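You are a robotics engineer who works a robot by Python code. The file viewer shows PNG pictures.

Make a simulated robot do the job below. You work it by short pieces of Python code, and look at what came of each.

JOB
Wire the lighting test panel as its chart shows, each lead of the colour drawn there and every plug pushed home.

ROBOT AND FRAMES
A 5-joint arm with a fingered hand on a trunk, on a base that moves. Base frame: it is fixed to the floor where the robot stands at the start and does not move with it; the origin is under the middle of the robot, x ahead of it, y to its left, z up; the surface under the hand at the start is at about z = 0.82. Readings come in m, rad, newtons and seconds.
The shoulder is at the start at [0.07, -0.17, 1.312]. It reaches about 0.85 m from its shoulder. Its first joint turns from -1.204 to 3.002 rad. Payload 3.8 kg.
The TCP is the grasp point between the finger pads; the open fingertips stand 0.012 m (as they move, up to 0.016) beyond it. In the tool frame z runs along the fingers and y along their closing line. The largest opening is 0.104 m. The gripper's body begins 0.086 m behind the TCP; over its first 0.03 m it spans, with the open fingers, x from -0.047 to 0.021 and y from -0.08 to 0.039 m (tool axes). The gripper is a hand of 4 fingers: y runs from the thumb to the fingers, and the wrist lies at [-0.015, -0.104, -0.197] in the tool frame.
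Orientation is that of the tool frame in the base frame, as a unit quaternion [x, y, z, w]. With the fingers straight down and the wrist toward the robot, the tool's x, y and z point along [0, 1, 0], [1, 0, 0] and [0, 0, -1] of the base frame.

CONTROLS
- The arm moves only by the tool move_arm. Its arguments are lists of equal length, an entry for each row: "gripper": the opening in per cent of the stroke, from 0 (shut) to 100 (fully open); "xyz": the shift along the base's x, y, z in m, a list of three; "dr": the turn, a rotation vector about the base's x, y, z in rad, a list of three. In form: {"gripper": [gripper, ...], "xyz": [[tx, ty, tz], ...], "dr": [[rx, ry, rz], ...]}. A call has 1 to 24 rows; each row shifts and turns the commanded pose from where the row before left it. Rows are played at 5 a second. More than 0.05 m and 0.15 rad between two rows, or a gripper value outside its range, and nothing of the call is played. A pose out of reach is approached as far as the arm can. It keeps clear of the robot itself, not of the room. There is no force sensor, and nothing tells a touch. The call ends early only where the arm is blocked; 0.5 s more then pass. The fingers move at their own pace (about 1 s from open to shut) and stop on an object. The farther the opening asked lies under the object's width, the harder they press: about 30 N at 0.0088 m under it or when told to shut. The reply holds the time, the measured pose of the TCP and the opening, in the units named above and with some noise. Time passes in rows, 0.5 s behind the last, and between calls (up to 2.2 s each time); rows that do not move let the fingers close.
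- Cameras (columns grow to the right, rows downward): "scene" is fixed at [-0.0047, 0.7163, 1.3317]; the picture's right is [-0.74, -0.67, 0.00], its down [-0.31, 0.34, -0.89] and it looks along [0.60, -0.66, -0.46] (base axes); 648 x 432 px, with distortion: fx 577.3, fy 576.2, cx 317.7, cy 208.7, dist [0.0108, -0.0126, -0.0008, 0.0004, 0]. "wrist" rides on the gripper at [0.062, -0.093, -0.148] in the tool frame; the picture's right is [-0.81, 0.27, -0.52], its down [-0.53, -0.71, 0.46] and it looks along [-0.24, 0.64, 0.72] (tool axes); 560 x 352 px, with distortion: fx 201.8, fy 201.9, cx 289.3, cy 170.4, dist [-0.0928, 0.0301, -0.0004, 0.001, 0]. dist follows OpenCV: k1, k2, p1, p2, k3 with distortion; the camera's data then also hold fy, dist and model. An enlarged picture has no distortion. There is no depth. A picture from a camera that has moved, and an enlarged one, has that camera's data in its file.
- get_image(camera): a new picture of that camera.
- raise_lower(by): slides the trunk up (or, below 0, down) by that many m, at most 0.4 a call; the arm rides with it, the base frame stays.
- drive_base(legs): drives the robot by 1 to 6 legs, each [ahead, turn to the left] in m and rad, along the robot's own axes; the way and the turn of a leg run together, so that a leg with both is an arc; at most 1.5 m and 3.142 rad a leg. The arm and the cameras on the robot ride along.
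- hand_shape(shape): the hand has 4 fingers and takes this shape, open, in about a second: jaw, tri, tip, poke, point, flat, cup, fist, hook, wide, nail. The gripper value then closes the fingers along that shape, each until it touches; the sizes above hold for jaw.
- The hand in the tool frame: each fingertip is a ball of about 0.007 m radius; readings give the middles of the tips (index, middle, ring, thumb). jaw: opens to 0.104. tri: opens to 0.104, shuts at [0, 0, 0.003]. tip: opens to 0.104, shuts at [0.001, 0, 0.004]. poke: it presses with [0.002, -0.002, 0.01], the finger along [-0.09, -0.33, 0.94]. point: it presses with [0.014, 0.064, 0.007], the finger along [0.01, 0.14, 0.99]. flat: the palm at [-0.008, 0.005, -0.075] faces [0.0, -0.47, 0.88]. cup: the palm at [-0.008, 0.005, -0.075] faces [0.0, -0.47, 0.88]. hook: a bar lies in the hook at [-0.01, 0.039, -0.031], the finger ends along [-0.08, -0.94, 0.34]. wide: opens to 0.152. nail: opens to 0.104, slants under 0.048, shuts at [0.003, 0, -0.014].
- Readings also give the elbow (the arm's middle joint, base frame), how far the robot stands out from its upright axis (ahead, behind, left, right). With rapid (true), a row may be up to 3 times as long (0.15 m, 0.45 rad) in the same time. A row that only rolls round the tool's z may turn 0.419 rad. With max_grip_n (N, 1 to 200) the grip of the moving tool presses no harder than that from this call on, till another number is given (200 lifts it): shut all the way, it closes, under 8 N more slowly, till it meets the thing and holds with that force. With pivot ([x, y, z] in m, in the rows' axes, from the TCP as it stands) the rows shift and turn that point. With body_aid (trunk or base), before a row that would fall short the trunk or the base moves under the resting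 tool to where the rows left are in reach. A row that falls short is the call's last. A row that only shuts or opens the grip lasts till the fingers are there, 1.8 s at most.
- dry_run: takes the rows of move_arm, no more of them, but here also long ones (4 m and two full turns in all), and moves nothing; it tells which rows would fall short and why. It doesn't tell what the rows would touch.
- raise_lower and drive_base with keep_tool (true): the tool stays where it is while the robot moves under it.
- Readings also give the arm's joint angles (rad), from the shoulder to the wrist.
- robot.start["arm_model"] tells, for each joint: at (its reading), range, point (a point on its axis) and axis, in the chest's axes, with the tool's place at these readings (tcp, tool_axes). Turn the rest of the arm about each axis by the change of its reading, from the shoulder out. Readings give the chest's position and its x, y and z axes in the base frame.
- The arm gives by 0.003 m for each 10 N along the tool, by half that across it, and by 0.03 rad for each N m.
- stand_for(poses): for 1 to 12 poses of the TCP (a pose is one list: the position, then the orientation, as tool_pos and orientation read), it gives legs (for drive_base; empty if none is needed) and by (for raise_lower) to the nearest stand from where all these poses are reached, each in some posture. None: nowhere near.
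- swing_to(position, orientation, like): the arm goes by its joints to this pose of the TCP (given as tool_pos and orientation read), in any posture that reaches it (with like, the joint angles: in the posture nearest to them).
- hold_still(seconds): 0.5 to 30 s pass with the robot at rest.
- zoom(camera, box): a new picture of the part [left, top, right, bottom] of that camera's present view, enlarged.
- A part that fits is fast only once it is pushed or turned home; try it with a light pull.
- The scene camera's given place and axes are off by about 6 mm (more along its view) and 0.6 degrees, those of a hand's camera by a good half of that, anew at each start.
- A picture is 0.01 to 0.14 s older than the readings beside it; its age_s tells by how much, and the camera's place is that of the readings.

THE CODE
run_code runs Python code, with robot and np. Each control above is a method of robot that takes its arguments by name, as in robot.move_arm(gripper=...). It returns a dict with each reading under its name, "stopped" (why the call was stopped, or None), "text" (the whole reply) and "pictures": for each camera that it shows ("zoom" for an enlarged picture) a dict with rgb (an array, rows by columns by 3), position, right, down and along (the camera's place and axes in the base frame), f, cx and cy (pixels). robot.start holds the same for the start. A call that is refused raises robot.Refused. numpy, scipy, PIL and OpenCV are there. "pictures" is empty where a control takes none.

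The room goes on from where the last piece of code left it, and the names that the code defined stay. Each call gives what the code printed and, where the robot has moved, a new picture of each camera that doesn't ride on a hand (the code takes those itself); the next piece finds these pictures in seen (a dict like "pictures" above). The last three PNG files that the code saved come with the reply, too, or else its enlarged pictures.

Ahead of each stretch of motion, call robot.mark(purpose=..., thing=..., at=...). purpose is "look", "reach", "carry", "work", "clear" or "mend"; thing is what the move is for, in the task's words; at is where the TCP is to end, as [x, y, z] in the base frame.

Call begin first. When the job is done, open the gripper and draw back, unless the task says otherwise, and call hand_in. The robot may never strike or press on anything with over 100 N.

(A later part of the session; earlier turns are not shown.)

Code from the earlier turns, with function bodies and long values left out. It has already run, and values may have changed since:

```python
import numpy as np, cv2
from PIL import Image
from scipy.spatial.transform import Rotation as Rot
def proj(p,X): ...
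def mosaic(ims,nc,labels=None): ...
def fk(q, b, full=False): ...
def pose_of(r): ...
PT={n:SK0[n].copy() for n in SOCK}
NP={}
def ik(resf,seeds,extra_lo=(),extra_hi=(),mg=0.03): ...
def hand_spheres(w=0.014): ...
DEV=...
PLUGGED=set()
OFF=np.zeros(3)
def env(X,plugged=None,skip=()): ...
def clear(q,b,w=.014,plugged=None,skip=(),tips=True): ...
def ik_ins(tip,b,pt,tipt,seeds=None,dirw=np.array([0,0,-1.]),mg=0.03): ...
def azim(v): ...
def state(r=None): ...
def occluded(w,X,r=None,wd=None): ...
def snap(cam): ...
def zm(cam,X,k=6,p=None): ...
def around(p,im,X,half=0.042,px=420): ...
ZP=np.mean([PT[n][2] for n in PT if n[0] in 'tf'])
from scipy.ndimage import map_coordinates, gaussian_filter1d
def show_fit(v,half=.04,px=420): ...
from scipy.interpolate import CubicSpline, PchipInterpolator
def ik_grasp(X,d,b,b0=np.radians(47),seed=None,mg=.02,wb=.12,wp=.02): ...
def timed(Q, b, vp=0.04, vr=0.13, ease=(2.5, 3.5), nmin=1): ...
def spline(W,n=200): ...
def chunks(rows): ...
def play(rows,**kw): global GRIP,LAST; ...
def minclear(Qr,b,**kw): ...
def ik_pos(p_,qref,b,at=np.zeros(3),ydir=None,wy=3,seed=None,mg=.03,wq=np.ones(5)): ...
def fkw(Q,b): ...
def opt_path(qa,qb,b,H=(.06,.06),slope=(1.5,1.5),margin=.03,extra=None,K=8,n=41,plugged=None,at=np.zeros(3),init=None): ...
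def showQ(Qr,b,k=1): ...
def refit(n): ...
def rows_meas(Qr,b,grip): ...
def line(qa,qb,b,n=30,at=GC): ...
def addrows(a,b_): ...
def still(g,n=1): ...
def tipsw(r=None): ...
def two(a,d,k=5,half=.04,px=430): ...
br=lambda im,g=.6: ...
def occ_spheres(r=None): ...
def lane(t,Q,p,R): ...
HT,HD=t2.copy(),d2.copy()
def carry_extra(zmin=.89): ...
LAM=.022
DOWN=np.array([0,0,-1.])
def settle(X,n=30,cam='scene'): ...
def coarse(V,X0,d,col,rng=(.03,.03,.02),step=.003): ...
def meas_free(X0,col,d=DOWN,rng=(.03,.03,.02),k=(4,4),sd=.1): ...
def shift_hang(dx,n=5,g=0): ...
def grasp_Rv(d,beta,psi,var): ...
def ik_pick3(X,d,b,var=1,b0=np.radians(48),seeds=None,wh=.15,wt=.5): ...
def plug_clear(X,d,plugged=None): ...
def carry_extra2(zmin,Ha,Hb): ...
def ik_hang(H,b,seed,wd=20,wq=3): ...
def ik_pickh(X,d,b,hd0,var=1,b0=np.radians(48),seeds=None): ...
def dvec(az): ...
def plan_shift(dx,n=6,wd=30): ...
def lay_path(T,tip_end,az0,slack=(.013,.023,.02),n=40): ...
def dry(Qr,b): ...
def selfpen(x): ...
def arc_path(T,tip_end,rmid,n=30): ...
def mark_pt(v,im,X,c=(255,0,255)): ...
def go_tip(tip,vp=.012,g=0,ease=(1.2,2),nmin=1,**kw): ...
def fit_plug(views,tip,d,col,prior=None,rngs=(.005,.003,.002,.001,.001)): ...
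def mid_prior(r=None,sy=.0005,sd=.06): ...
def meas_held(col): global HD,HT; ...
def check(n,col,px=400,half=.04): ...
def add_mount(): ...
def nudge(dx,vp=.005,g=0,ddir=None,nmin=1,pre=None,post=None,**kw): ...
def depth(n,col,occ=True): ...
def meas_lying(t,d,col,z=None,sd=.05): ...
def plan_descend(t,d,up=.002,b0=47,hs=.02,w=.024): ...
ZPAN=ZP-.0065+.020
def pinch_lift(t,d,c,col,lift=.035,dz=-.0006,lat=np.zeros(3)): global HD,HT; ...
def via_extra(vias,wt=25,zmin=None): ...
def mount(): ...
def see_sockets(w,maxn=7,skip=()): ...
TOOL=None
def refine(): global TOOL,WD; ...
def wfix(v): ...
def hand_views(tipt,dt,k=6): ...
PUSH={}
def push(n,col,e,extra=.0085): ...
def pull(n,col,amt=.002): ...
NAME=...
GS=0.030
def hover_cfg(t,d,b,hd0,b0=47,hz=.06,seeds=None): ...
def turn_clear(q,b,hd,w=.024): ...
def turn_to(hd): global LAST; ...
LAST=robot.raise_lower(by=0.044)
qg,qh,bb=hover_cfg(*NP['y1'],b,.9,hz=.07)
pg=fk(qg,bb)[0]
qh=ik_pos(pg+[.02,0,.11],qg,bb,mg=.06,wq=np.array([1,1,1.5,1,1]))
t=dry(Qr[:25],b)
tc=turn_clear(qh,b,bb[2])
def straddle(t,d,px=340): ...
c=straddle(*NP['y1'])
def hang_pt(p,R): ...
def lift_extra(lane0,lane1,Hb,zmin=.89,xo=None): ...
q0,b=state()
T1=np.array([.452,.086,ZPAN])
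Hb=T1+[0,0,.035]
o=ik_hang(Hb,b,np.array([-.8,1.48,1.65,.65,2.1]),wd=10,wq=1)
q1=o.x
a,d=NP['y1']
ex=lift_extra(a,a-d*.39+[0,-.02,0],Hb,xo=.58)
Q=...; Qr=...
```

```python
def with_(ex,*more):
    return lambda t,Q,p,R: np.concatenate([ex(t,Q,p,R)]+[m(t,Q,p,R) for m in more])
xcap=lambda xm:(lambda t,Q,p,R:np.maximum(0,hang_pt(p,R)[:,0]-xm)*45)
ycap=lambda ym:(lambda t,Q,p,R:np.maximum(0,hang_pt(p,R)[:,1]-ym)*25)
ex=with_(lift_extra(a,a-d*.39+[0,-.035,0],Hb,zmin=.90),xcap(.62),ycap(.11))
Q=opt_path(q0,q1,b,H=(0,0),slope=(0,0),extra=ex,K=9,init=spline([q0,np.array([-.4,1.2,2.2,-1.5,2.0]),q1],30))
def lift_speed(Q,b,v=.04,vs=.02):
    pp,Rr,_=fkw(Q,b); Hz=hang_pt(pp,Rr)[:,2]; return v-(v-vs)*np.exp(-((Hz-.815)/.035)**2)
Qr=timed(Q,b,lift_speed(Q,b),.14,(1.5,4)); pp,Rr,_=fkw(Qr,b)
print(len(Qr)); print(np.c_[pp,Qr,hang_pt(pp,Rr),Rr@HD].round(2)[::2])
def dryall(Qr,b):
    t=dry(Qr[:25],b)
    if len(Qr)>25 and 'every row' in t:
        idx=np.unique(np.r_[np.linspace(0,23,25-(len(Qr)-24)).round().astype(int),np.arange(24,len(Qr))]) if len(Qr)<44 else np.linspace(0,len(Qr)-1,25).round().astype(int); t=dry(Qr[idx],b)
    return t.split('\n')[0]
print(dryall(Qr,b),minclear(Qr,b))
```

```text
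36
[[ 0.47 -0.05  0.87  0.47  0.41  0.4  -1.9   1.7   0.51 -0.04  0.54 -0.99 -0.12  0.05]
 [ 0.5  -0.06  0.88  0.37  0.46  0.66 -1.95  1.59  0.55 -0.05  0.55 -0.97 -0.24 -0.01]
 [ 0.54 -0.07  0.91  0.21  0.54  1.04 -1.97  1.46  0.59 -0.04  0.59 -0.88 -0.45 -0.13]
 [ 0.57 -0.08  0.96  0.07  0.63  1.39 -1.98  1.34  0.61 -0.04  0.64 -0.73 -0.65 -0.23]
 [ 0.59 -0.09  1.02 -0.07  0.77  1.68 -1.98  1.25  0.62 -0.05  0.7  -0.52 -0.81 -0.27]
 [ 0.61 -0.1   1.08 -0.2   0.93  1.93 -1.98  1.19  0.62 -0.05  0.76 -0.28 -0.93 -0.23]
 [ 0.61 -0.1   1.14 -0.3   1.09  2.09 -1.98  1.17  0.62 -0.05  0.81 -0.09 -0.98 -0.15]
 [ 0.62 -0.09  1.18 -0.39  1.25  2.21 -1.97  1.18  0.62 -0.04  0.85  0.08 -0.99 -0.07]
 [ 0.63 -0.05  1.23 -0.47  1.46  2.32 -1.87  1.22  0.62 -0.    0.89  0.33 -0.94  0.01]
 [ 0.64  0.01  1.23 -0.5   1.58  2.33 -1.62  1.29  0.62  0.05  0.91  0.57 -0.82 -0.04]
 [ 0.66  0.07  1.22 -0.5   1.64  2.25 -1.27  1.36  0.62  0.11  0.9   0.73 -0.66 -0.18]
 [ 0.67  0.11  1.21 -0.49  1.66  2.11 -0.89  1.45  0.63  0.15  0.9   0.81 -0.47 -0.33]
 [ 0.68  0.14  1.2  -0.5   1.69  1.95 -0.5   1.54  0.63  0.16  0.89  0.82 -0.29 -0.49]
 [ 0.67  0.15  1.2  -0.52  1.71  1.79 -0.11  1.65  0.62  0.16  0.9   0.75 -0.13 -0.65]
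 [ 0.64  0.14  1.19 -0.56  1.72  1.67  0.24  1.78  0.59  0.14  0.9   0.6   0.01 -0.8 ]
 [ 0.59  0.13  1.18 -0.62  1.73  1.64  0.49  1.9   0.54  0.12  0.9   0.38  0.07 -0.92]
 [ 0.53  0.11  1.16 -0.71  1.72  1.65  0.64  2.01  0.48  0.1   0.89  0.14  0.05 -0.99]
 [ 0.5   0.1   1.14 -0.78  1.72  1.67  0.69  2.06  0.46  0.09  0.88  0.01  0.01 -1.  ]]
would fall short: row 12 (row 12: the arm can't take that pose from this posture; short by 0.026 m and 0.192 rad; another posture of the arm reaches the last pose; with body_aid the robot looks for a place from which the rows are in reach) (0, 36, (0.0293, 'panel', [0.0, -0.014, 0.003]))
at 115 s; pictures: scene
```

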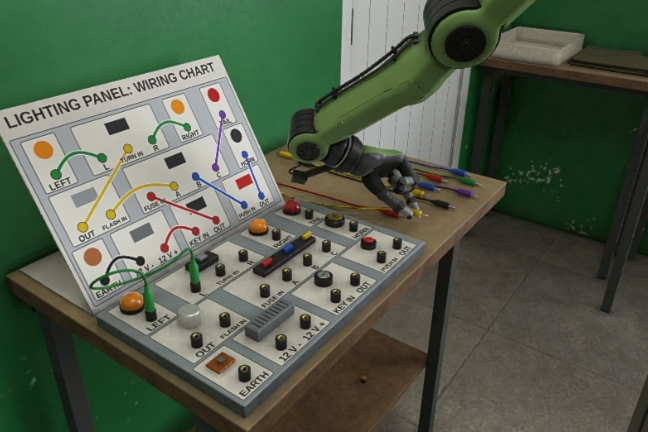

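```python
k=int(np.argmax(hang_pt(*fkw(Q,b)[:2])[:,2]>.868)); Q1=Q[:k+1]
Qr=timed(Q1,b,lift_speed(Q1,b),.14,(1.5,3)); t=dry(Qr,b); print(len(Qr),t,hang_pt(*fk(Qr[-1],b)))
if 'every row' in t:
    play(rows_meas(Qr,b,0)); Hh=hang_pt(*pose_of(LAST)); print(settle(Hh,14),LAST['fingertips'][0],LAST['fingertips'][3])
    q0,b=state()
    short=lambda t,Q,p,R:np.diff(p,axis=0).ravel()*35
    Q=opt_path(q0,q1,b,H=(0,0),slope=(0,0),extra=with_(lift_extra(a,a-d*.39+[0,-.035,0],Hb,zmin=.895),xcap(.62),ycap(.11),short),K=8)
    Qr=timed(Q,b,.035,.14,(3,4)); pp,Rr,_=fkw(Qr,b); print(len(Qr)); print(np.c_[pp,Qr,hang_pt(pp,Rr),Rr@HD].round(2)[::2]); print(dry(Qr[:25],b))
    Image.fromarray(zm('scene',Hh+[0,0,.03],3)['rgb']).save('m.png')
```

```text
17 every row is in reach
fingertips at the last pose, as now bent (base frame): [[0.633, -0.082, 1.199], [0.599, -0.051, 1.246], [0.591, -0.059, 1.26], [0.612, -0.084, 1.193]] [ 0.6216 -0.0302  0.8702]
t 118.3 stop None p [ 0.623  -0.0806  1.2   ] w 0.0039 q [-0.4    1.314  2.26  -1.958  1.169] b [0.0005 0.0006 0.9013 1.4567] model err [-1.   0.2 -1.3] [ 1.1 -1.6 -2.5]
-1 [0.0018, 0.01, 0.006] [0.0007, -0.0122, 0.0026]
27
[[ 0.62 -0.08  1.2  -0.4   1.31  2.26 -1.96  1.17  0.62 -0.03  0.87  0.16 -0.99 -0.03]
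 [ 0.63 -0.07  1.22 -0.38  1.34  2.3  -1.94  1.13  0.62 -0.01  0.89  0.23 -0.97 -0.02]
 [ 0.63 -0.02  1.27 -0.32  1.42  2.39 -1.89  1.02  0.62  0.02  0.93  0.41 -0.91  0.04]
 [ 0.64  0.02  1.32 -0.21  1.49  2.44 -1.79  0.96  0.62  0.06  0.98  0.55 -0.83  0.06]
 [ 0.65  0.06  1.34 -0.25  1.62  2.42 -1.58  0.95  0.62  0.1   1.    0.72 -0.67  0.15]
 [ 0.66  0.1   1.29 -0.38  1.71  2.3  -1.22  1.02  0.62  0.13  0.96  0.87 -0.48  0.11]
 [ 0.68  0.13  1.25 -0.45  1.74  2.13 -0.83  1.13  0.63  0.15  0.92  0.95 -0.32 -0.06]
 [ 0.68  0.15  1.22 -0.49  1.75  1.96 -0.44  1.26  0.62  0.16  0.9   0.95 -0.17 -0.27]
 [ 0.66  0.15  1.2  -0.53  1.75  1.81 -0.07  1.41  0.61  0.15  0.89  0.87 -0.03 -0.49]
 [ 0.64  0.14  1.19 -0.57  1.75  1.71  0.24  1.57  0.58  0.14  0.89  0.72  0.06 -0.69]
 [ 0.6   0.14  1.18 -0.62  1.75  1.66  0.47  1.74  0.54  0.12  0.89  0.5   0.1  -0.86]
 [ 0.55  0.12  1.17 -0.68  1.75  1.65  0.62  1.91  0.5   0.11  0.89  0.25  0.08 -0.96]
 [ 0.51  0.1   1.15 -0.76  1.73  1.67  0.68  2.03  0.46  0.09  0.88  0.06  0.03 -1.  ]
 [ 0.5   0.1   1.14 -0.79  1.72  1.68  0.69  2.06  0.45  0.09  0.87 -0.    0.   -1.  ]]
every row is in reach
fingertips at the last pose, as now bent (base frame): [[0.511, 0.114, 1.146], [0.554, 0.083, 1.185], [0.569, 0.075, 1.179], [0.504, 0.093, 1.147]]
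at 122 s; pictures: scene, m.png
```

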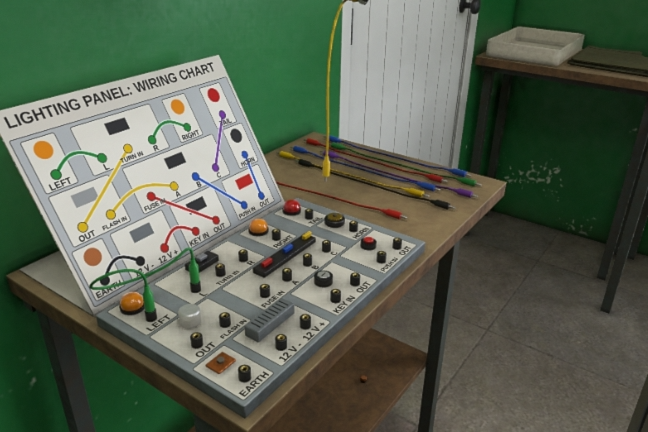

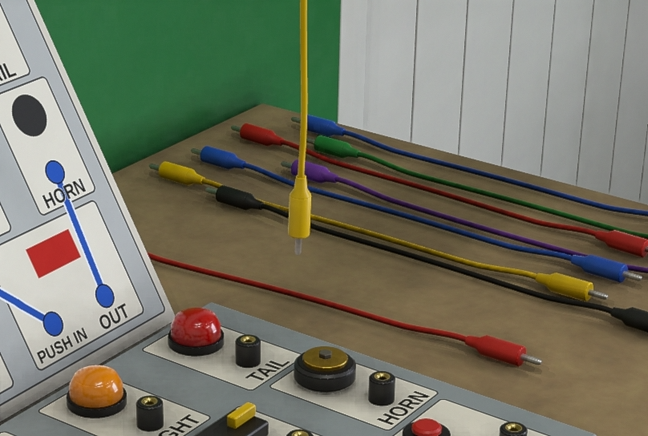

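```python
for Hb_ in (T1+[0,0,.035],T1+[0,0,0]):
  for s in ([-.7,1.4,2.4,-1.95,1.2],[-.7,1.2,2.4,-1.95,2.0],[-.7,1.2,2.4,-1.95,.5],[-.9,1.0,2.4,-1.95,2.6]):
    def f(x):
        p,R=fk(x,b); return np.r_[(hang_pt(p,R)-Hb_)*1000,(x-np.array(s))*2]
    o=ik(f,[np.array(s)],mg=.05); p,R=fk(o.x,b); print(round(o.cost,1),o.x.round(2),p,(R@HD).round(2),R[:,1].round(2),np.abs(o.fun[:3]).max().round(1))
ex2=with_(lift_extra(a,a-d*.39+[0,-.035,0],Hb,zmin=.895),xcap(.66),short,lambda t,Q,p,R:np.maximum(0,p[:,2]-1.215)*40)
Q=opt_path(q0,q1,b,H=(0,0),slope=(0,0),extra=ex2,K=8)
Qr=timed(Q,b,.035,.145,(3,4)); pp,Rr,_=fkw(Qr,b); print(len(Qr)); print(np.c_[pp,Qr,hang_pt(pp,Rr),Rr@HD].round(2)[::2])
```

```text
918.9 [-0.74  2.07  2.46 -0.75  0.47] [0.5002 0.1504 1.1775] [0.83 0.55 0.06] [-0.48  0.79 -0.38] 28.8
923.1 [-0.74  2.07  2.46 -0.75  0.47] [0.5003 0.1503 1.1775] [0.83 0.55 0.06] [-0.48  0.79 -0.38] 28.8
476.1 [ 0.1   0.46  2.46 -1.96 -0.98] [0.5208 0.1078 1.1876] [ 0.99 -0.04  0.09] [ 0.1   0.86 -0.5 ] 20.8
928.3 [-0.74  2.07  2.46 -0.75  0.47] [0.5003 0.1502 1.1775] [0.83 0.55 0.06] [-0.48  0.79 -0.38] 28.8
38.7 [ 0.04  0.44  2.46 -1.96 -0.94] [0.5061 0.0983 1.1651] [ 1.   -0.06  0.04] [ 0.09  0.85 -0.52] 5.0
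46.1 [ 0.04  0.45  2.46 -1.96 -0.93] [0.5062 0.0977 1.1651] [ 1.   -0.08  0.04] [ 0.1   0.85 -0.51] 5.1
33.0 [ 0.04  0.44  2.46 -1.96 -0.96] [0.5059 0.099  1.1651] [ 1.   -0.05  0.04] [ 0.08  0.85 -0.52] 5.0
182.7 [-0.8   2.04  2.46 -0.79  0.48] [0.4953 0.1317 1.1563] [0.86 0.51 0.01] [-0.45  0.8  -0.39] 13.2
21
[[ 0.62 -0.08  1.2  -0.4   1.31  2.26 -1.96  1.17  0.62 -0.03  0.87  0.16 -0.99 -0.03]
 [ 0.63 -0.06  1.21 -0.41  1.35  2.3  -1.9   1.2   0.62 -0.01  0.88  0.25 -0.97 -0.06]
 [ 0.63 -0.    1.22 -0.45  1.46  2.37 -1.71  1.29  0.61  0.05  0.9   0.48 -0.87 -0.14]
 [ 0.62  0.07  1.23 -0.47  1.58  2.39 -1.45  1.41  0.59  0.11  0.91  0.68 -0.69 -0.25]
 [ 0.61  0.13  1.24 -0.46  1.68  2.34 -1.12  1.54  0.57  0.17  0.93  0.8  -0.47 -0.38]
 [ 0.6   0.18  1.24 -0.47  1.77  2.22 -0.73  1.7   0.55  0.2   0.93  0.8  -0.25 -0.55]
 [ 0.58  0.19  1.21 -0.52  1.79  2.08 -0.34  1.82  0.52  0.2   0.92  0.68 -0.09 -0.73]
 [ 0.56  0.18  1.19 -0.58  1.77  1.94  0.04  1.93  0.5   0.18  0.9   0.48  0.   -0.88]
 [ 0.53  0.15  1.17 -0.66  1.74  1.8   0.41  2.01  0.48  0.14  0.9   0.23  0.05 -0.97]
 [ 0.51  0.11  1.15 -0.75  1.72  1.7   0.65  2.06  0.46  0.1   0.88  0.04  0.02 -1.  ]
 [ 0.5   0.1   1.14 -0.79  1.72  1.68  0.69  2.06  0.45  0.09  0.87 -0.    0.   -1.  ]]
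at 122 s; pictures: none, as the robot has not moved
```

```python
t=dry(Qr,b); print(t)
def meas_hang(col,Hh=None):
    Hh=hang_pt(*pose_of(LAST)) if Hh is None else Hh; w=snap('wrist'); u=proj(w,Hh+[0,0,.03]); inw=30<u[0]<530 and 20<u[1]<335 and not occluded(w,Hh+[0,0,.03]); print('in wrist',inw,u)
    V=[zm('scene',Hh+[0,0,.026],4)]+([zm('wrist',Hh+[0,0,.026],3,w)] if inw else [])
    X0,s=coarse(V,Hh,DOWN,col,(.04,.04,.021 if inw else 0)); V=[zm('scene',X0+[0,0,.026],6)]+([zm('wrist',X0+[0,0,.026],6,w)] if inw else [])
    for v in V[1:]: v['occ']=occ_spheres()
    tf,df,info=fit_plug(V,X0,DOWN,col,lambda t,dd:np.r_[(dd-DOWN)/.05,(t[2]-Hh[2])/(.02 if inw else .0005)],rngs=(.004,.003,.002,.001)); print('hang',round(s,1),tf,df,'vs model',((tf-Hh)*1000).round(0),info)
    Image.fromarray(mosaic([show_fit(v,.05,350) for v in V]+[w['rgb']],3)).save('m.png'); return tf,df
if 'every row' in t:
    robot.mark(purpose='carry',thing='first yellow lead, loose plug to a free patch of the panel',at=[float(x) for x in fk(q1,b)[0]])
    play(rows_meas(Qr,b,0)); Hh=hang_pt(*pose_of(LAST)); print(settle(Hh,20)); tf,df=meas_hang('y')
```

```text
every row is in reach
fingertips at the last pose, as now bent (base frame): [[0.499, 0.108, 1.138], [0.543, 0.076, 1.175], [0.557, 0.068, 1.168], [0.491, 0.087, 1.139]]
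t 126.1 stop None p [0.499  0.0951 1.1393] w 0.0044 q [-0.785  1.712  1.672  0.703  2.054] b [0.0002 0.0002 0.9013 1.4558] model err [-0.5 -0.3 -0.3] [-1.5  0.4  0.2]
16
in wrist True [294.1228 292.4381]
hang 8.0 [0.4502 0.116  0.8734] [ 0.0469  0.0029 -0.9989] vs model [-2. 32. -0.] [(117, 0.07, [-0.0, -0.0]), (33, 0.48, [-0.0, 0.0])]
at 130 s; pictures: scene, m.png
```

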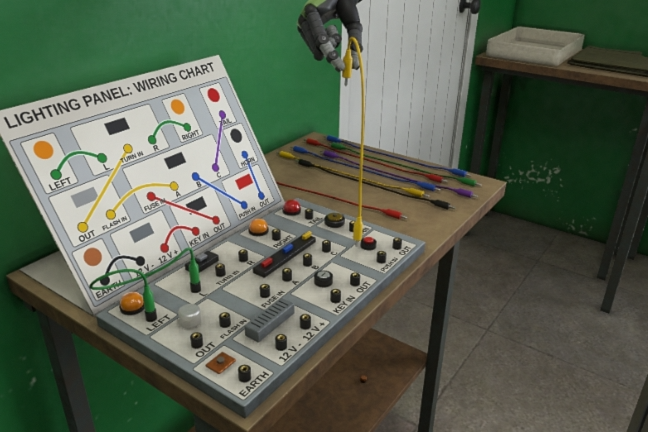

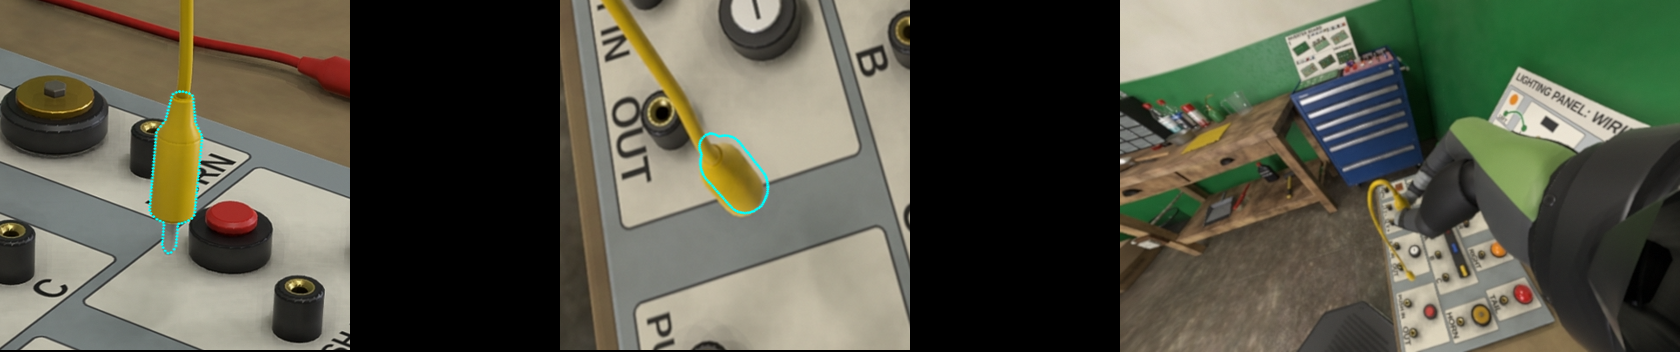

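```python
def lay_plan(tf,T,sock,az0,hz=.028,slack=(.012,.021,.026),off1=(.04,0,0),n=36,seed=None):
    q0,b=state(); p0,R0_=fk(q0,b); r0=p0[2]-tf[2]; off0=p0-tf-[0,0,r0]; off1=np.array(off1,float)
    q1=ik_ins(PT[sock]+[0,0,hz],b,HD,HT,[np.array(seed if seed is not None else [0,.35,1.2,-.2,1.45])]).x; p1,R1=fk(q1,b)
    e=p1-off1-T; r1=np.linalg.norm(e); ph1=np.arccos(e[2]/r1); az1=azim(e); print('end r %.3f az %.0f tool az %.0f'%(r1,az1,azim(R1[:,2])),q1)
    f=np.linspace(0,1,n); r=PchipInterpolator([0,.18,.45,.72,1],[r0-.003,r0-slack[0],r0-slack[1],max(r0-slack[2],r1-.005),r1])(f); ph=f*ph1; az=np.radians(az0+((az1-az0+180)%360-180)*f**2)
    Pp=T+r[:,None]*np.stack([np.sin(ph)*np.cos(az),np.sin(ph)*np.sin(az),np.cos(ph)],1)+off0+(off1-off0)*f[:,None]
    qa=ik_pos(Pp[0],q0,b); Pm=PchipInterpolator(f,Pp)
    def ex(t,Q,p,R):
        D=np.linalg.norm(p[:,None]-Pm(np.linspace(0,1,150))[None],axis=2); j=D.argmin(1); return np.r_[(p-Pm(j/149)).ravel()*150,(R@HD-DOWN).ravel()*2,selfpen(Q)*80]
    Qi=[qa]
    for k in range(1,n): Qi.append(ik_pos(Pp[k],qa+(q1-qa)*f[k]**.7,b,seed=Qi[-1],mg=.05))
    Q=opt_path(qa,q1,b,H=(0,0),slope=(0,0),extra=ex,K=10,init=np.array(Qi))
    Qa=timed(spline([q0,qa],20),b,.009,.1,(1,0),5); Qb=timed(Q,b,[.016,.026,.028,.026],.14,(0,3)); Qr=np.r_[Qa,Qb[1:]]
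    pp,Rr,_=fkw(Qr,b); print(np.c_[pp,Qr,Rr@HD].round(2)[::2]); print('path error',np.linalg.norm(fkw(Q,b)[0][:,None]-Pm(np.linspace(0,1,400))[None],axis=2).min(1).max(),len(Qr),minclear(Qr,b)); return Qr,b
Qr,b=lay_plan(tf,np.array([.456,.098,ZPAN]),'TURN',72); print(dry(Qr[:25],b))
```

```text
end r 0.206 az 63 tool az 87 [ 0.0642  0.2723  1.2862 -0.4153  1.3834]
[[ 0.5   0.1   1.14 -0.78  1.71  1.67  0.7   2.05  0.    0.01 -1.  ]
 [ 0.5   0.09  1.13 -0.8   1.7   1.67  0.67  2.05  0.01 -0.01 -1.  ]
 [ 0.5   0.08  1.12 -0.83  1.69  1.67  0.63  2.05  0.02 -0.04 -1.  ]
 [ 0.51  0.08  1.1  -0.85  1.68  1.67  0.59  2.04  0.03 -0.07 -1.  ]
 [ 0.51  0.1   1.1  -0.75  1.48  1.77  0.35  2.06  0.04  0.03 -1.  ]
 [ 0.52  0.13  1.09 -0.65  1.26  1.87  0.09  2.03  0.07  0.1  -0.99]
 [ 0.53  0.15  1.08 -0.55  1.01  1.95 -0.2   1.96  0.09  0.14 -0.99]
 [ 0.54  0.18  1.06 -0.38  0.7   1.99 -0.52  1.8   0.08  0.12 -0.99]
 [ 0.55  0.22  1.04 -0.19  0.46  1.89 -0.72  1.61  0.04  0.06 -1.  ]
 [ 0.57  0.26  1.   -0.05  0.34  1.69 -0.7   1.48  0.01  0.02 -1.  ]
 [ 0.58  0.27  0.95  0.04  0.29  1.45 -0.56  1.41 -0.    0.01 -1.  ]
 [ 0.58  0.27  0.92  0.06  0.27  1.3  -0.43  1.39 -0.    0.   -1.  ]]
path error 0.0007126196826335027 24 (23, 24, (0.0393, 'L', [0.0, -0.014, 0.003]))
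every row is in reach
fingertips at the last pose, as now bent (base frame): [[0.593, 0.273, 0.914], [0.579, 0.222, 0.951], [0.575, 0.206, 0.944], [0.572, 0.274, 0.915]]
at 130 s; pictures: scene
```

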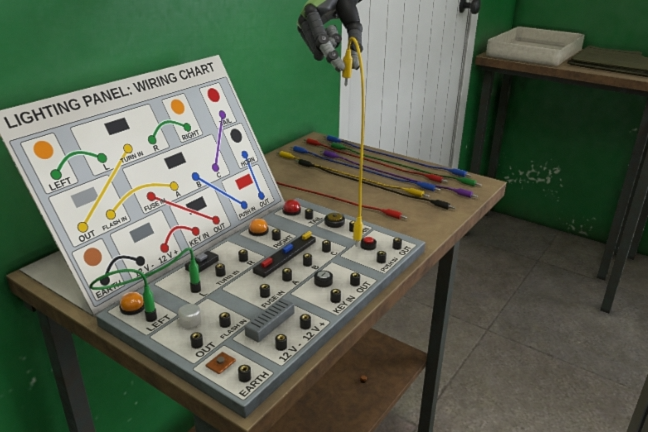

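```python
def plugness(rgb,col):
    hsv=cv2.cvtColor(cv2.GaussianBlur(rgb,(0,0),.8).astype(np.float32)/255,cv2.COLOR_RGB2HSV); H,S,V=hsv[...,0],hsv[...,1],hsv[...,2]
    sg=lambda x:1/(1+np.exp(-np.clip(x,-30,30)))
    if col=='k': return sg((.22-V)/.02)*sg((.33-S)/.05)
    wr=rgb.shape[1]==560
    h0,hw,s0=(dict(y=(44,16,.56),r=(4,16,.5),g=(122,36,.36),b=(220,24,.36),p=(285,34,.3)) if wr else dict(y=(48,14,.68),r=(2,16,.58),g=(132,32,.42),b=(218,22,.48),p=(277,28,.38)))[col]
    return sg((hw-np.abs((H-h0+180)%360-180))/3)*sg((S-s0)/.04)*sg((V-.07)/.02)
robot.mark(purpose='carry',thing='first yellow lead, laying its loose plug down, held plug to socket TURN IN',at=[float(x) for x in fk(Qr[-1],b)[0]])
play(rows_meas(Qr,b,0)); e=check('TURN','y',350)
def add_img(*ims,nc=None):
    a_=np.array(Image.open('m.png').convert('RGB')); Ls=[a_]+list(ims); H=max(i.shape[0] for i in Ls)
    Image.fromarray(np.concatenate([np.pad(i,((0,H-i.shape[0]),(0,0),(0,0))) for i in Ls],1)).save('m.png')
add_img(zm('scene',np.array([.51,.20,.87]),2.6)['rgb'])
```

```text
t 135.0 stop None p [0.5844 0.2705 0.9163] w 0.0038 q [ 0.068  0.271  1.286 -0.417  1.388] b [0.0001 0.0002 0.9013 1.4559] model err [ 0.5 -0.6 -0.4] [-1.3  3.4  0.5]
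refine ['TURN', 'R', 'FUSE', 'FLASH', 'FOUT'] cost 0.4 tool-reading mm [ 0.2  0.3 -0. ]
held [-0.0221  0.0001  0.0237] [-0.7844  0.0007  0.6203] beta 51.7 out 0.8 s 30.7 y 0.8 [(95, 0.07, [-0.3, 0.3]), (61, 0.16, [0.1, -0.2])]
tip-TURN [ 2.2 -1.1 28.8] dir [-0.029 -0.102 -0.994] tips [0.0028, 0.0106, 0.0053] [0.0, -0.012, 0.0027]
at 136 s; pictures: scene, m.png
```

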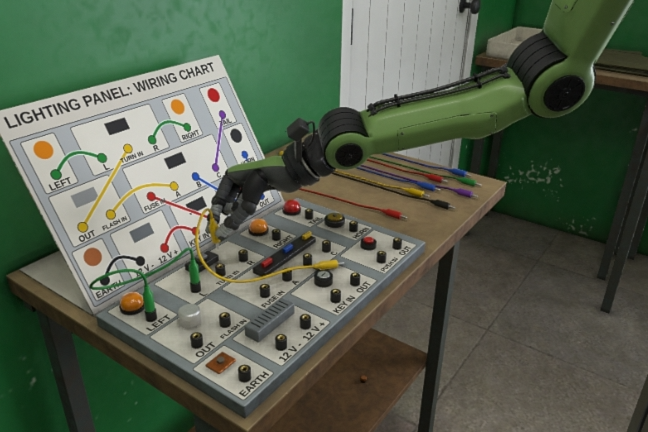

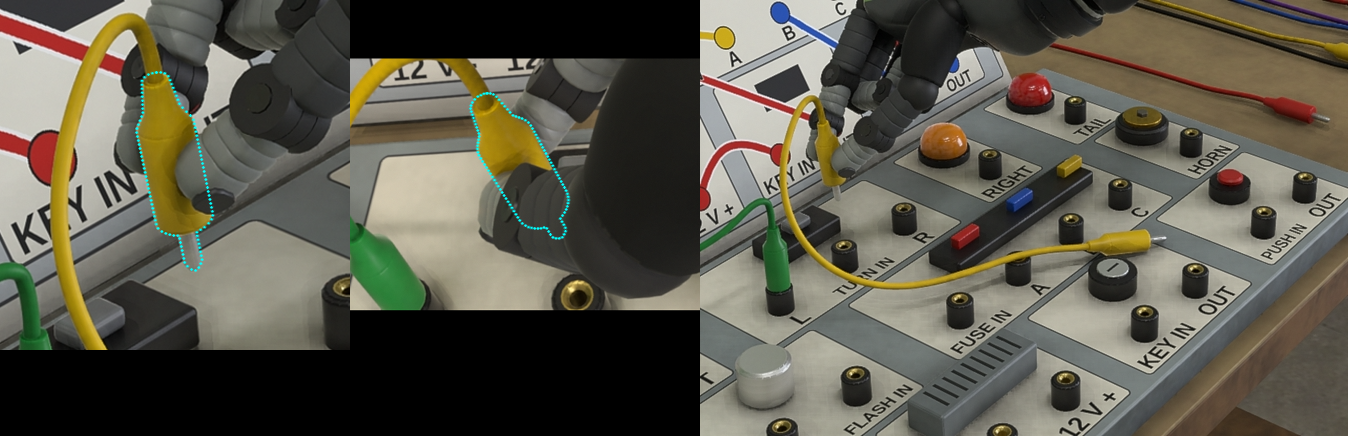

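```python
def to_mouth(n,col,e,hz=.003):
    robot.mark(purpose='carry',thing='plug to socket '+NAME[n],at=[float(x) for x in np.array(LAST['tool_pos'])-e+[0,0,hz]])
    nudge(np.array([-e[0],-e[1],hz-e[2]]),vp=.012,ddir=(DOWN-TOOL[1]@HD)*.9); return check(n,col,380)
def insert(n,col,e):
    e=to_mouth(n,col,e); dd=TOOL[1]@HD
    if np.hypot(*e[:2])<.0026 and np.hypot(*dd[:2])<.06:
        a_=np.array(Image.open('m.png')); dp=push(n,col,e)
        if dp>.0129: dp=pull(n,col)
        add_img(a_); return dp
    print('NOT PUSHED'); return e
res=insert('TURN','y',e)
```

```text
t 137.0 stop None p [0.582  0.2691 0.8897] w 0.0033 q [ 0.08   0.255  1.115 -0.18   1.41 ] b [0.     0.0004 0.9013 1.4559] model err [ 1.7  0.3 -0.5] [0.8 3.  1.5]
refine ['FUSE', 'FLASH', 'FOUT'] cost 0.3 tool-reading mm [-0.4 -0.1  0.2]
held [-0.0214 -0.0006  0.0236] [-0.7792 -0.0115  0.6267] beta 51.2 out 0.3 s 30.9 y 0.8 [(98, 0.1, [-0.6, 0.0]), (61, 0.14, [0.1, -0.1])]
tip-TURN [-0.3  0.4  3.5] dir [-0.016 -0.009 -1.   ] tips [0.0028, 0.0106, 0.0053] [0.0022, -0.0127, 0.0027]
t 138.8 stop None p [0.5817 0.2686 0.8717] w 0.0029 q [ 0.129  0.241  0.956 -0.04   1.395] b [-0.0008 -0.0016  0.9011  1.4546] model err [-0.4  0.4  1.8] [ 0.2 -3.6  1.1]
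TURN depth mm 12.64 [(97, 0.15, [-0.0, 0.0])]
hand moved 18.1 of 25.4 [0.0011, 0.0081, 0.0048] [0.0033, -0.0113, 0.0029]
at 139 s; pictures: scene, m.png
```

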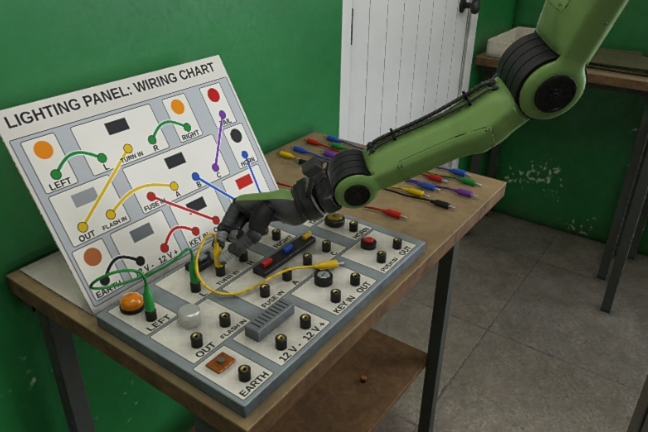

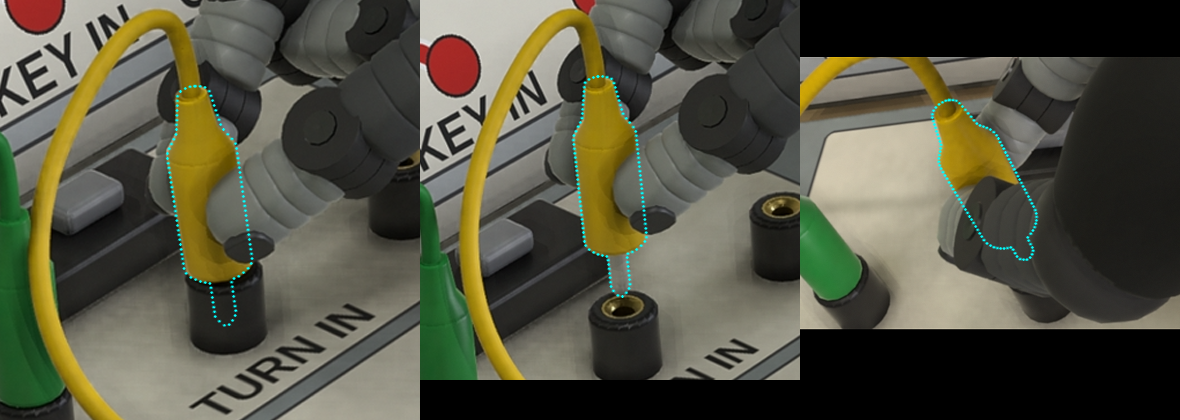

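```python
def more(n,col,dz=.0035):
    z0=LAST['tool_pos'][2]; nudge(np.array([0,0,-dz]),vp=.003); v,dp=depth(n,col); PUSH[n]+=dz-(z0-LAST['tool_pos'][2]); Image.fromarray(show_fit(v,.04,420)).save('m.png'); return dp
dp=more('TURN','y')
if dp>.0130: dp=pull('TURN','y')
```

```text
t 139.9 stop None p [0.5815 0.2686 0.8712] w 0.0029 q [ 0.134  0.241  0.941 -0.024  1.393] b [-0.0016 -0.0022  0.9012  1.4551] model err [-0.7  0.9  1.6] [ 2.6  1.7 -1.5]
TURN depth mm 12.83 [(98, 0.13, [-0.0, 0.0])]
at 140 s; pictures: scene, m.png
```

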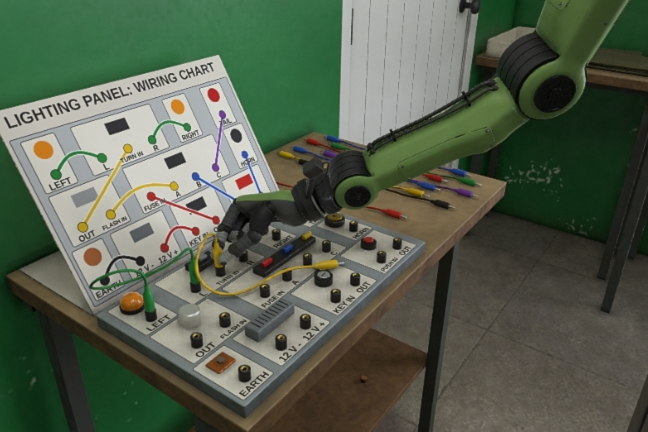

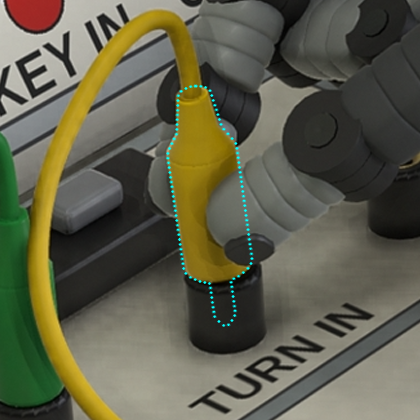

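```python
def joints(ns,px=400,half=.012):
    ims=[]
    for n in ns:
        v=zm('scene',PT[n],6); im=around(v,br(v['rgb'],.7),PT[n],half,px); u=proj(v,PT[n]); s=px/2/(half*v['f']/((PT[n]-v['position'])@v['along']))
        t=np.linspace(0,2*np.pi,40); c=proj(v,PT[n]+.0057*np.c_[np.cos(t),np.sin(t),0*t])
        for q in (c-u)*s+px/2: cv2.circle(im,tuple((q*16).astype(int).tolist()),14,(0,255,255),-1,cv2.LINE_AA,4)
        ims.append(im)
    return mosaic(ims,min(5,len(ns)),list(ns))
Image.fromarray(joints(['LEFT','L','TURN'])).save('m.png'); depth('L','g'); depth('LEFT','g'); q0,b=state(); print(clear(q0,b,.011,skip=['TURN']))
```

```text
L depth mm 13.3 [(96, 0.12, [0.0, -0.0])]
LEFT depth mm 13.61 [(124, 0.11, [-0.0, -0.0])]
(0.0069, 'R', [-0.027, 0.017, -0.036])
at 140 s; pictures: m.png
```

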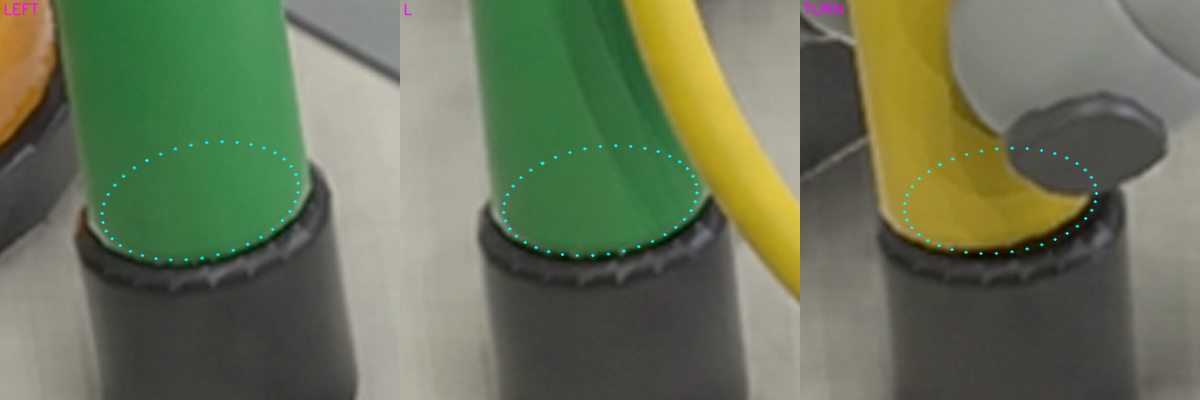

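```python
def lean(n,col):
    refine(); V=[zm('scene',PT[n]+[0,0,.012],6),wfix(zm('wrist',PT[n]+[0,0,.02],6))]; V[1]['ss']=.0004; V[1]['wt']=.7
    for v in V: v['occ']=occ_spheres()
    t,dd,info=fit_plug(V,PT[n]-[0,0,.013],DOWN,col,lambda t,dd:np.r_[(dd-DOWN)/.1,(t-dd*.008-PT[n])[:2]/.0003],rngs=(.003,.002,.001,.001)); print(n,'depth',round((PT[n][2]-t[2])*1000,2),'dir',dd,info); return dd
dd=lean('TURN','y')
z0=LAST['tool_pos'][2]; nudge(np.r_[dd[:2]/np.linalg.norm(dd[:2])*.0025,0],vp=.002); dd=lean('TURN','y'); depth('TURN','y'); Image.fromarray(joints(['TURN'])).save('m.png')
```

```text
refine ['FUSE', 'FLASH', 'FOUT'] cost 0.8 tool-reading mm [1.2 0.5 0.1]
TURN depth 13.27 dir [-0.059  -0.0318 -0.9978] [(97, 0.12, [-0.0, -0.0]), (60, 0.13, [0.1, 0.1])]
t 140.9 stop None p [0.5816 0.2683 0.8711] w 0.0029 q [ 0.129  0.241  0.948 -0.021  1.389] b [-0.0013 -0.001   0.9012  1.4558] model err [ 0.2 -0.5 -0. ] [ 0.1 -0.2 -0. ]
refine ['FUSE', 'FLASH', 'FOUT'] cost 0.5 tool-reading mm [0.1 0.3 0.2]
TURN depth 13.51 dir [-0.0357 -0.0221 -0.9991] [(96, 0.07, [-0.0, -0.0]), (67, 0.11, [0.2, 0.1])]
TURN depth mm 13.11 [(96, 0.1, [-0.0, 0.0])]
at 141 s; pictures: scene, m.png
```

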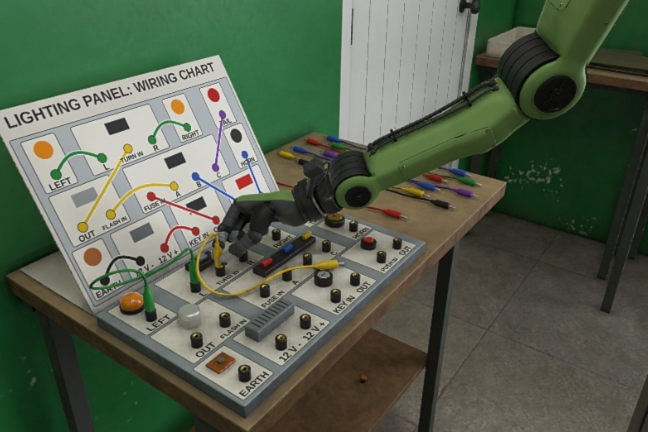

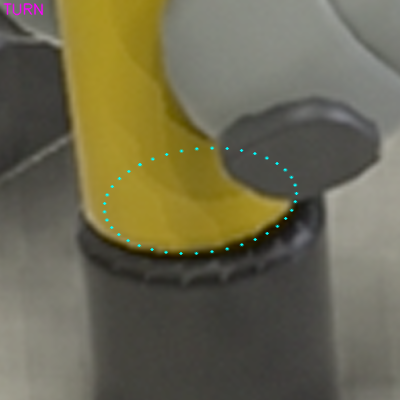

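```python
def depth(n,col,occ=True):
    v=zm('scene',PT[n]+[0,0,.012],6); v['occ']=occ_spheres() if occ else None
    t,dd,info=fit_plug([v],PT[n]-[0,0,.0125],DOWN,col,lambda t,dd:np.r_[(dd-DOWN)/.03,(t-dd*.008-PT[n])[:2]/.0002],rngs=(.004,.002,.001,.001)); print(n,'depth mm',round((PT[n][2]-t[2])*1000,2),'lean',dd[:2].round(3),info); return v,PT[n][2]-t[2]
dp=pull('TURN','y'); PLUGGED.add('TURN')
def find_lying(X,col,azs,z,rng=.03):
    v=zm('scene',np.r_[X[:2],z],4); v['occ']=occ_spheres(); best=None
    for az in azs:
        X0,s=coarse([v],np.r_[X[:2],z]+dvec(az)*.026,dvec(az),col,(rng,rng,0),.002)
        if best is None or s>best[0]: best=(s,X0,az)
    v=zm('scene',best[1]-dvec(best[2])*.026,6); v['occ']=occ_spheres()
    t2,d2,info=fit_plug([v],best[1],dvec(best[2]),col,lambda t,d:np.array([((t-d*.014)[2]-z)/.0002,d[2]/.08])); print('found',round(best[0],1),t2,'az %.1f el %.1f'%(azim(d2),np.degrees(np.arcsin(d2[2]))),info); return (t2,d2),show_fit(v,.06,420)
P2,im=find_lying(np.array([.475,.14]),'y',range(-150,-80,12),ZPAN+.0065); add_img(im)
q0,b=state(); qg,qh,bb=hover_cfg(*P2,b,1.5,b0=43,hz=.07,seeds=[np.r_[s,1.55,.8,0] for s in ([.3,.6,.7,-1.8,1.5],[-.1,.6,1.3,-1.8,1.3])])
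```

```text
t 141.9 stop None p [0.5793 0.2696 0.8726] w 0.0026 q [ 0.11   0.244  1.004 -0.079  1.395] b [0.0008 0.0001 0.9016 1.4551] model err [-1.8  0.9 -1.5] [1.  1.2 1.2]
TURN depth mm 13.32 lean [ 0.031 -0.006] [(95, 0.08, [0.0, -0.0])]
found 8.8 [0.4635 0.1295 0.8435] az -110.3 el -10.6 [(125, 0.11, [-0.0, 0.0])]
grasp 0.0 [-0.121  0.529  1.217 -1.811  1.543  1.544] [43. -0.] (-0.0035, 'key', [0.0, -0.022, -0.007])
hover [-0.344  0.632  1.689 -1.957  1.7  ] [ 7.1 -8.8  5.5]
at 142 s; pictures: scene, m.png
```

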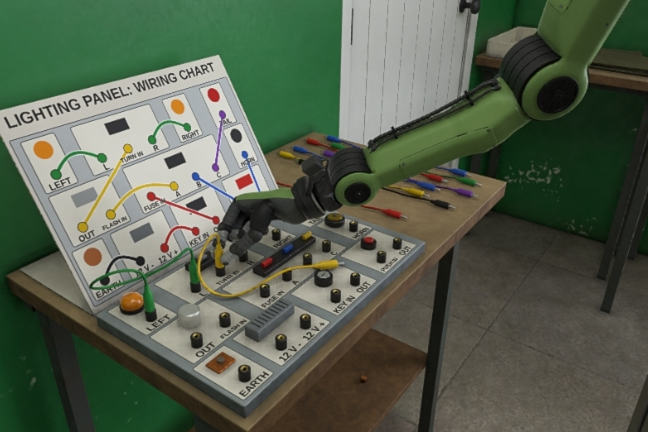

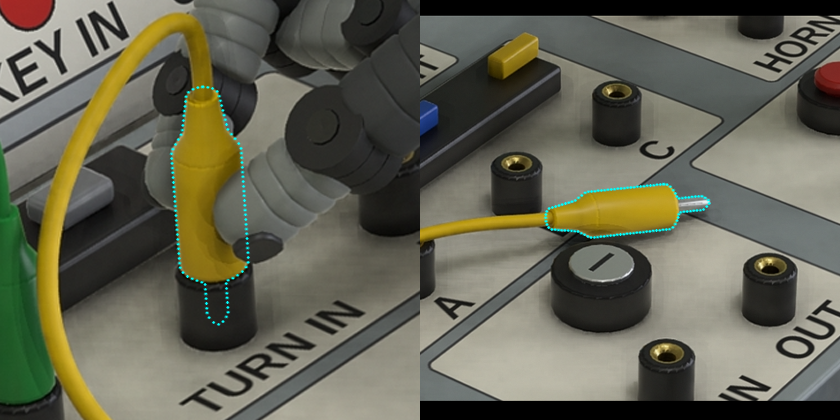

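```python
def release_to(n,qh,hd,g=23,back=.03,up=.035,margin=.05,thing='',at=None,vias=None):
    q0,b=state(); p0,R0_=fk(q0,b); qr=ik_pos(p0-R0_[:,2]*back+[0,0,up],q0,b)
    Q=opt_path(qr,qh,b,H=(.03,.0),slope=(1,0),margin=margin,extra=lambda t,Q,p,R:selfpen(Q)*60); Q=np.r_[spline([q0,qr],30),Q[1:]]; Q=gaussian_filter1d(Q,5,axis=0,mode='nearest'); Q[0]=q0; Q[-1]=qh
    Qr=timed(Q,b,[.025,.045,.045,.045,.045,.045],.145,(2,3)); t=dryall(Qr,b); mc=minclear(Qr[3:],b,w=.024); tc=turn_clear(qh,b,hd); print(len(Qr),t,mc,tc); return Qr,b,('every row' in t and mc[2][0]>.012 and tc[0]>.02)
def do_release(n,Qr,b,hd,thing,at,g=23):
    robot.mark(purpose='clear',thing='plug in socket '+NAME[n],at=[float(x) for x in fk(Qr[3],b)[0]])
    play(still(g)); robot.mark(purpose='reach',thing=thing,at=[float(x) for x in at]); play(rows_meas(Qr,b,g))
    if abs(hd-b[2])>.012: turn_to(hd)
Qr,b,ok=release_to('TURN',qh,bb[2])
if ok:
    do_release('TURN',Qr,b,bb[2],'loose plug of the first yellow lead',fk(qg,bb)[0],g=21); refine()
    P2=meas_lying(*P2,'y',ZPAN+.0065,.3); depth('TURN','y')
```

```text
19 every row is in reach (0, 16, (0.0282, 'TURN', [0.0, -0.019, 0.003])) (0.0548, 'button', [0.0, -0.019, 0.003])
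t 143.4 stop None p [0.5782 0.2677 0.874 ] w 0.0244 q [ 0.103  0.244  1.012 -0.084  1.395] b [ 0.0003 -0.0004  0.9012  1.4546] model err [-0.5  1.3  1.5] [-0.7  1.3 -1.1]
t 147.7 stop None p [ 0.4753 -0.1593  0.9223] w 0.0244 q [-0.349  0.634  1.688 -1.948  1.702] b [ 0.0003 -0.0005  0.9013  1.4546] model err [-0.2 -0.4 -0.1] [ 1.1 -0.   1.7]
t 149.9 stop None p [0.476  0.1573 0.9227] w 0.0244 q [-0.349  0.635  1.689 -1.95   1.7  ] b [ 0.0006 -0.0006  1.5421  1.4546] model err [-0.5  0.8 -0.3] [0.7 0.4 0.6]
refine ['B', 'C', 'KOUT', 'KIN', 'PIN', 'FUSE', 'RIGHT'] cost 1.9 tool-reading mm [0.3 0.3 0.2]
lying [0.4625 0.1306 0.8441] az -110.4 el -11.3 moved [-1.1  1.1  0.6] [(125, 0.11, [-0.0, -0.0]), (125, 0.17, [-0.6, 0.8])]
TURN depth mm 13.22 lean [ 0.036 -0.009] [(120, 0.07, [-0.0, -0.0])]
at 150 s; pictures: scene, m.png
```

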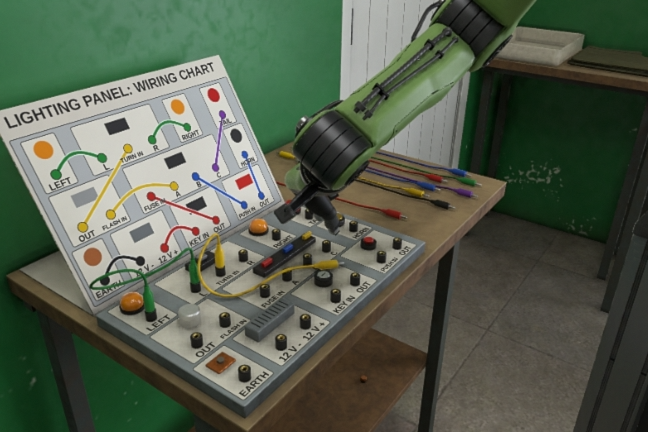

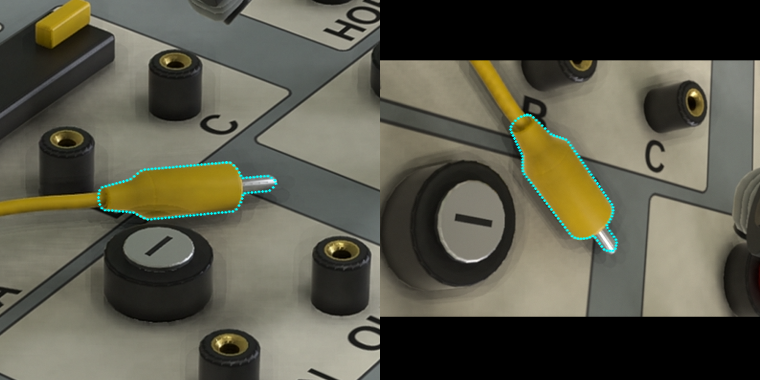

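```python
def ring(v,im,c,r,z,col=(0,255,255)):
    t=np.linspace(0,2*np.pi,50); q=proj(v,np.c_[c[0]+r*np.cos(t),c[1]+r*np.sin(t),np.full(50,z)]); cv2.polylines(im,[(q*16).astype(np.int32)],True,col,1,cv2.LINE_AA,4)
K=np.array(DEV['key'][:2])+OFF[:2]; Xk=np.r_[K,ZPAN+.01]; ims=[]
for v in (zm('scene',Xk,6),wfix(zm('wrist',Xk,6))):
    im=br(v['rgb'],.7)
    for z in (ZPAN,ZPAN+.012): ring(v,im,K,.014,z)
    ring(v,im,K,.009,ZPAN+.015,(255,0,255)); ims.append(around(v,im,Xk,.025,380))
p,R=TOOL; v=wfix(zm('wrist',p,4)); im=br(v['rgb'],.6); S,nf=hand_spheres(LAST['fingertips'][0][1]-LAST['fingertips'][3][1]-.014)
for s in S[:nf]:
    X=p+R@s[:3]; u=proj(v,X); cv2.circle(im,tuple((u*16).astype(int).tolist()),int(16*s[3]*v['f']/((X-v['position'])@v['along'])),(255,0,255),1,cv2.LINE_AA,4)
Image.fromarray(mosaic(ims+[im],3)).save('m.png'); print(K,LAST['fingertips'])
q0,b=state(); t,d=P2
for s in (.03,.026,.023):
    for be in (36,44,52):
        o=ik_grasp(t-d*s+[0,0,.0015],d,b,np.radians(be),seed=qg,wb=.01,wp=.15); print(s,be,np.degrees(o.x[5:]).round(1),o.x[:5].round(2),[clear(o.x[:5],b,w_,skip=['panel'])[:2] for w_ in (.019,.013)])
```

```text
[0.4558 0.1836] [[-0.0003, 0.0178, 0.0043], [-0.0081, -0.0035, -0.047], [-0.0255, -0.0064, -0.0554], [0.0001, -0.0183, 0.0029]]
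0.03 36 [36.  -3.2] [-0.04  0.52  1.1  -1.83  1.42] [(-0.0039, 'B'), (-0.0034, 'B')]
0.03 44 [44.   0.5] [-0.14  0.53  1.25 -1.81  1.57] [(-0.003, 'key'), (-0.0029, 'key')]
0.03 52 [52.   2.4] [-0.23  0.54  1.38 -1.76  1.71] [(-0.0029, 'key'), (-0.0026, 'key')]
0.026 36 [36. -3.] [-0.05  0.52  1.11 -1.83  1.42] [(-0.0036, 'B'), (-0.0027, 'key')]
0.026 44 [44.   0.6] [-0.15  0.53  1.26 -1.81  1.58] [(-0.0031, 'key'), (-0.0023, 'key')]
0.026 52 [52.   2.5] [-0.24  0.54  1.39 -1.76  1.72] [(-0.0024, 'key'), (-0.0015, 'key')]
0.023 36 [36.  -2.8] [-0.06  0.52  1.12 -1.83  1.43] [(-0.002, 'key'), (-0.0012, 'key')]
0.023 44 [44.   0.7] [-0.16  0.53  1.26 -1.81  1.58] [(-0.0016, 'key'), (-0.0007, 'key')]
0.023 52 [52.   2.6] [-0.25  0.54  1.39 -1.76  1.72] [(-0.0006, 'key'), (0.0003, 'key')]
at 150 s; pictures: m.png
```

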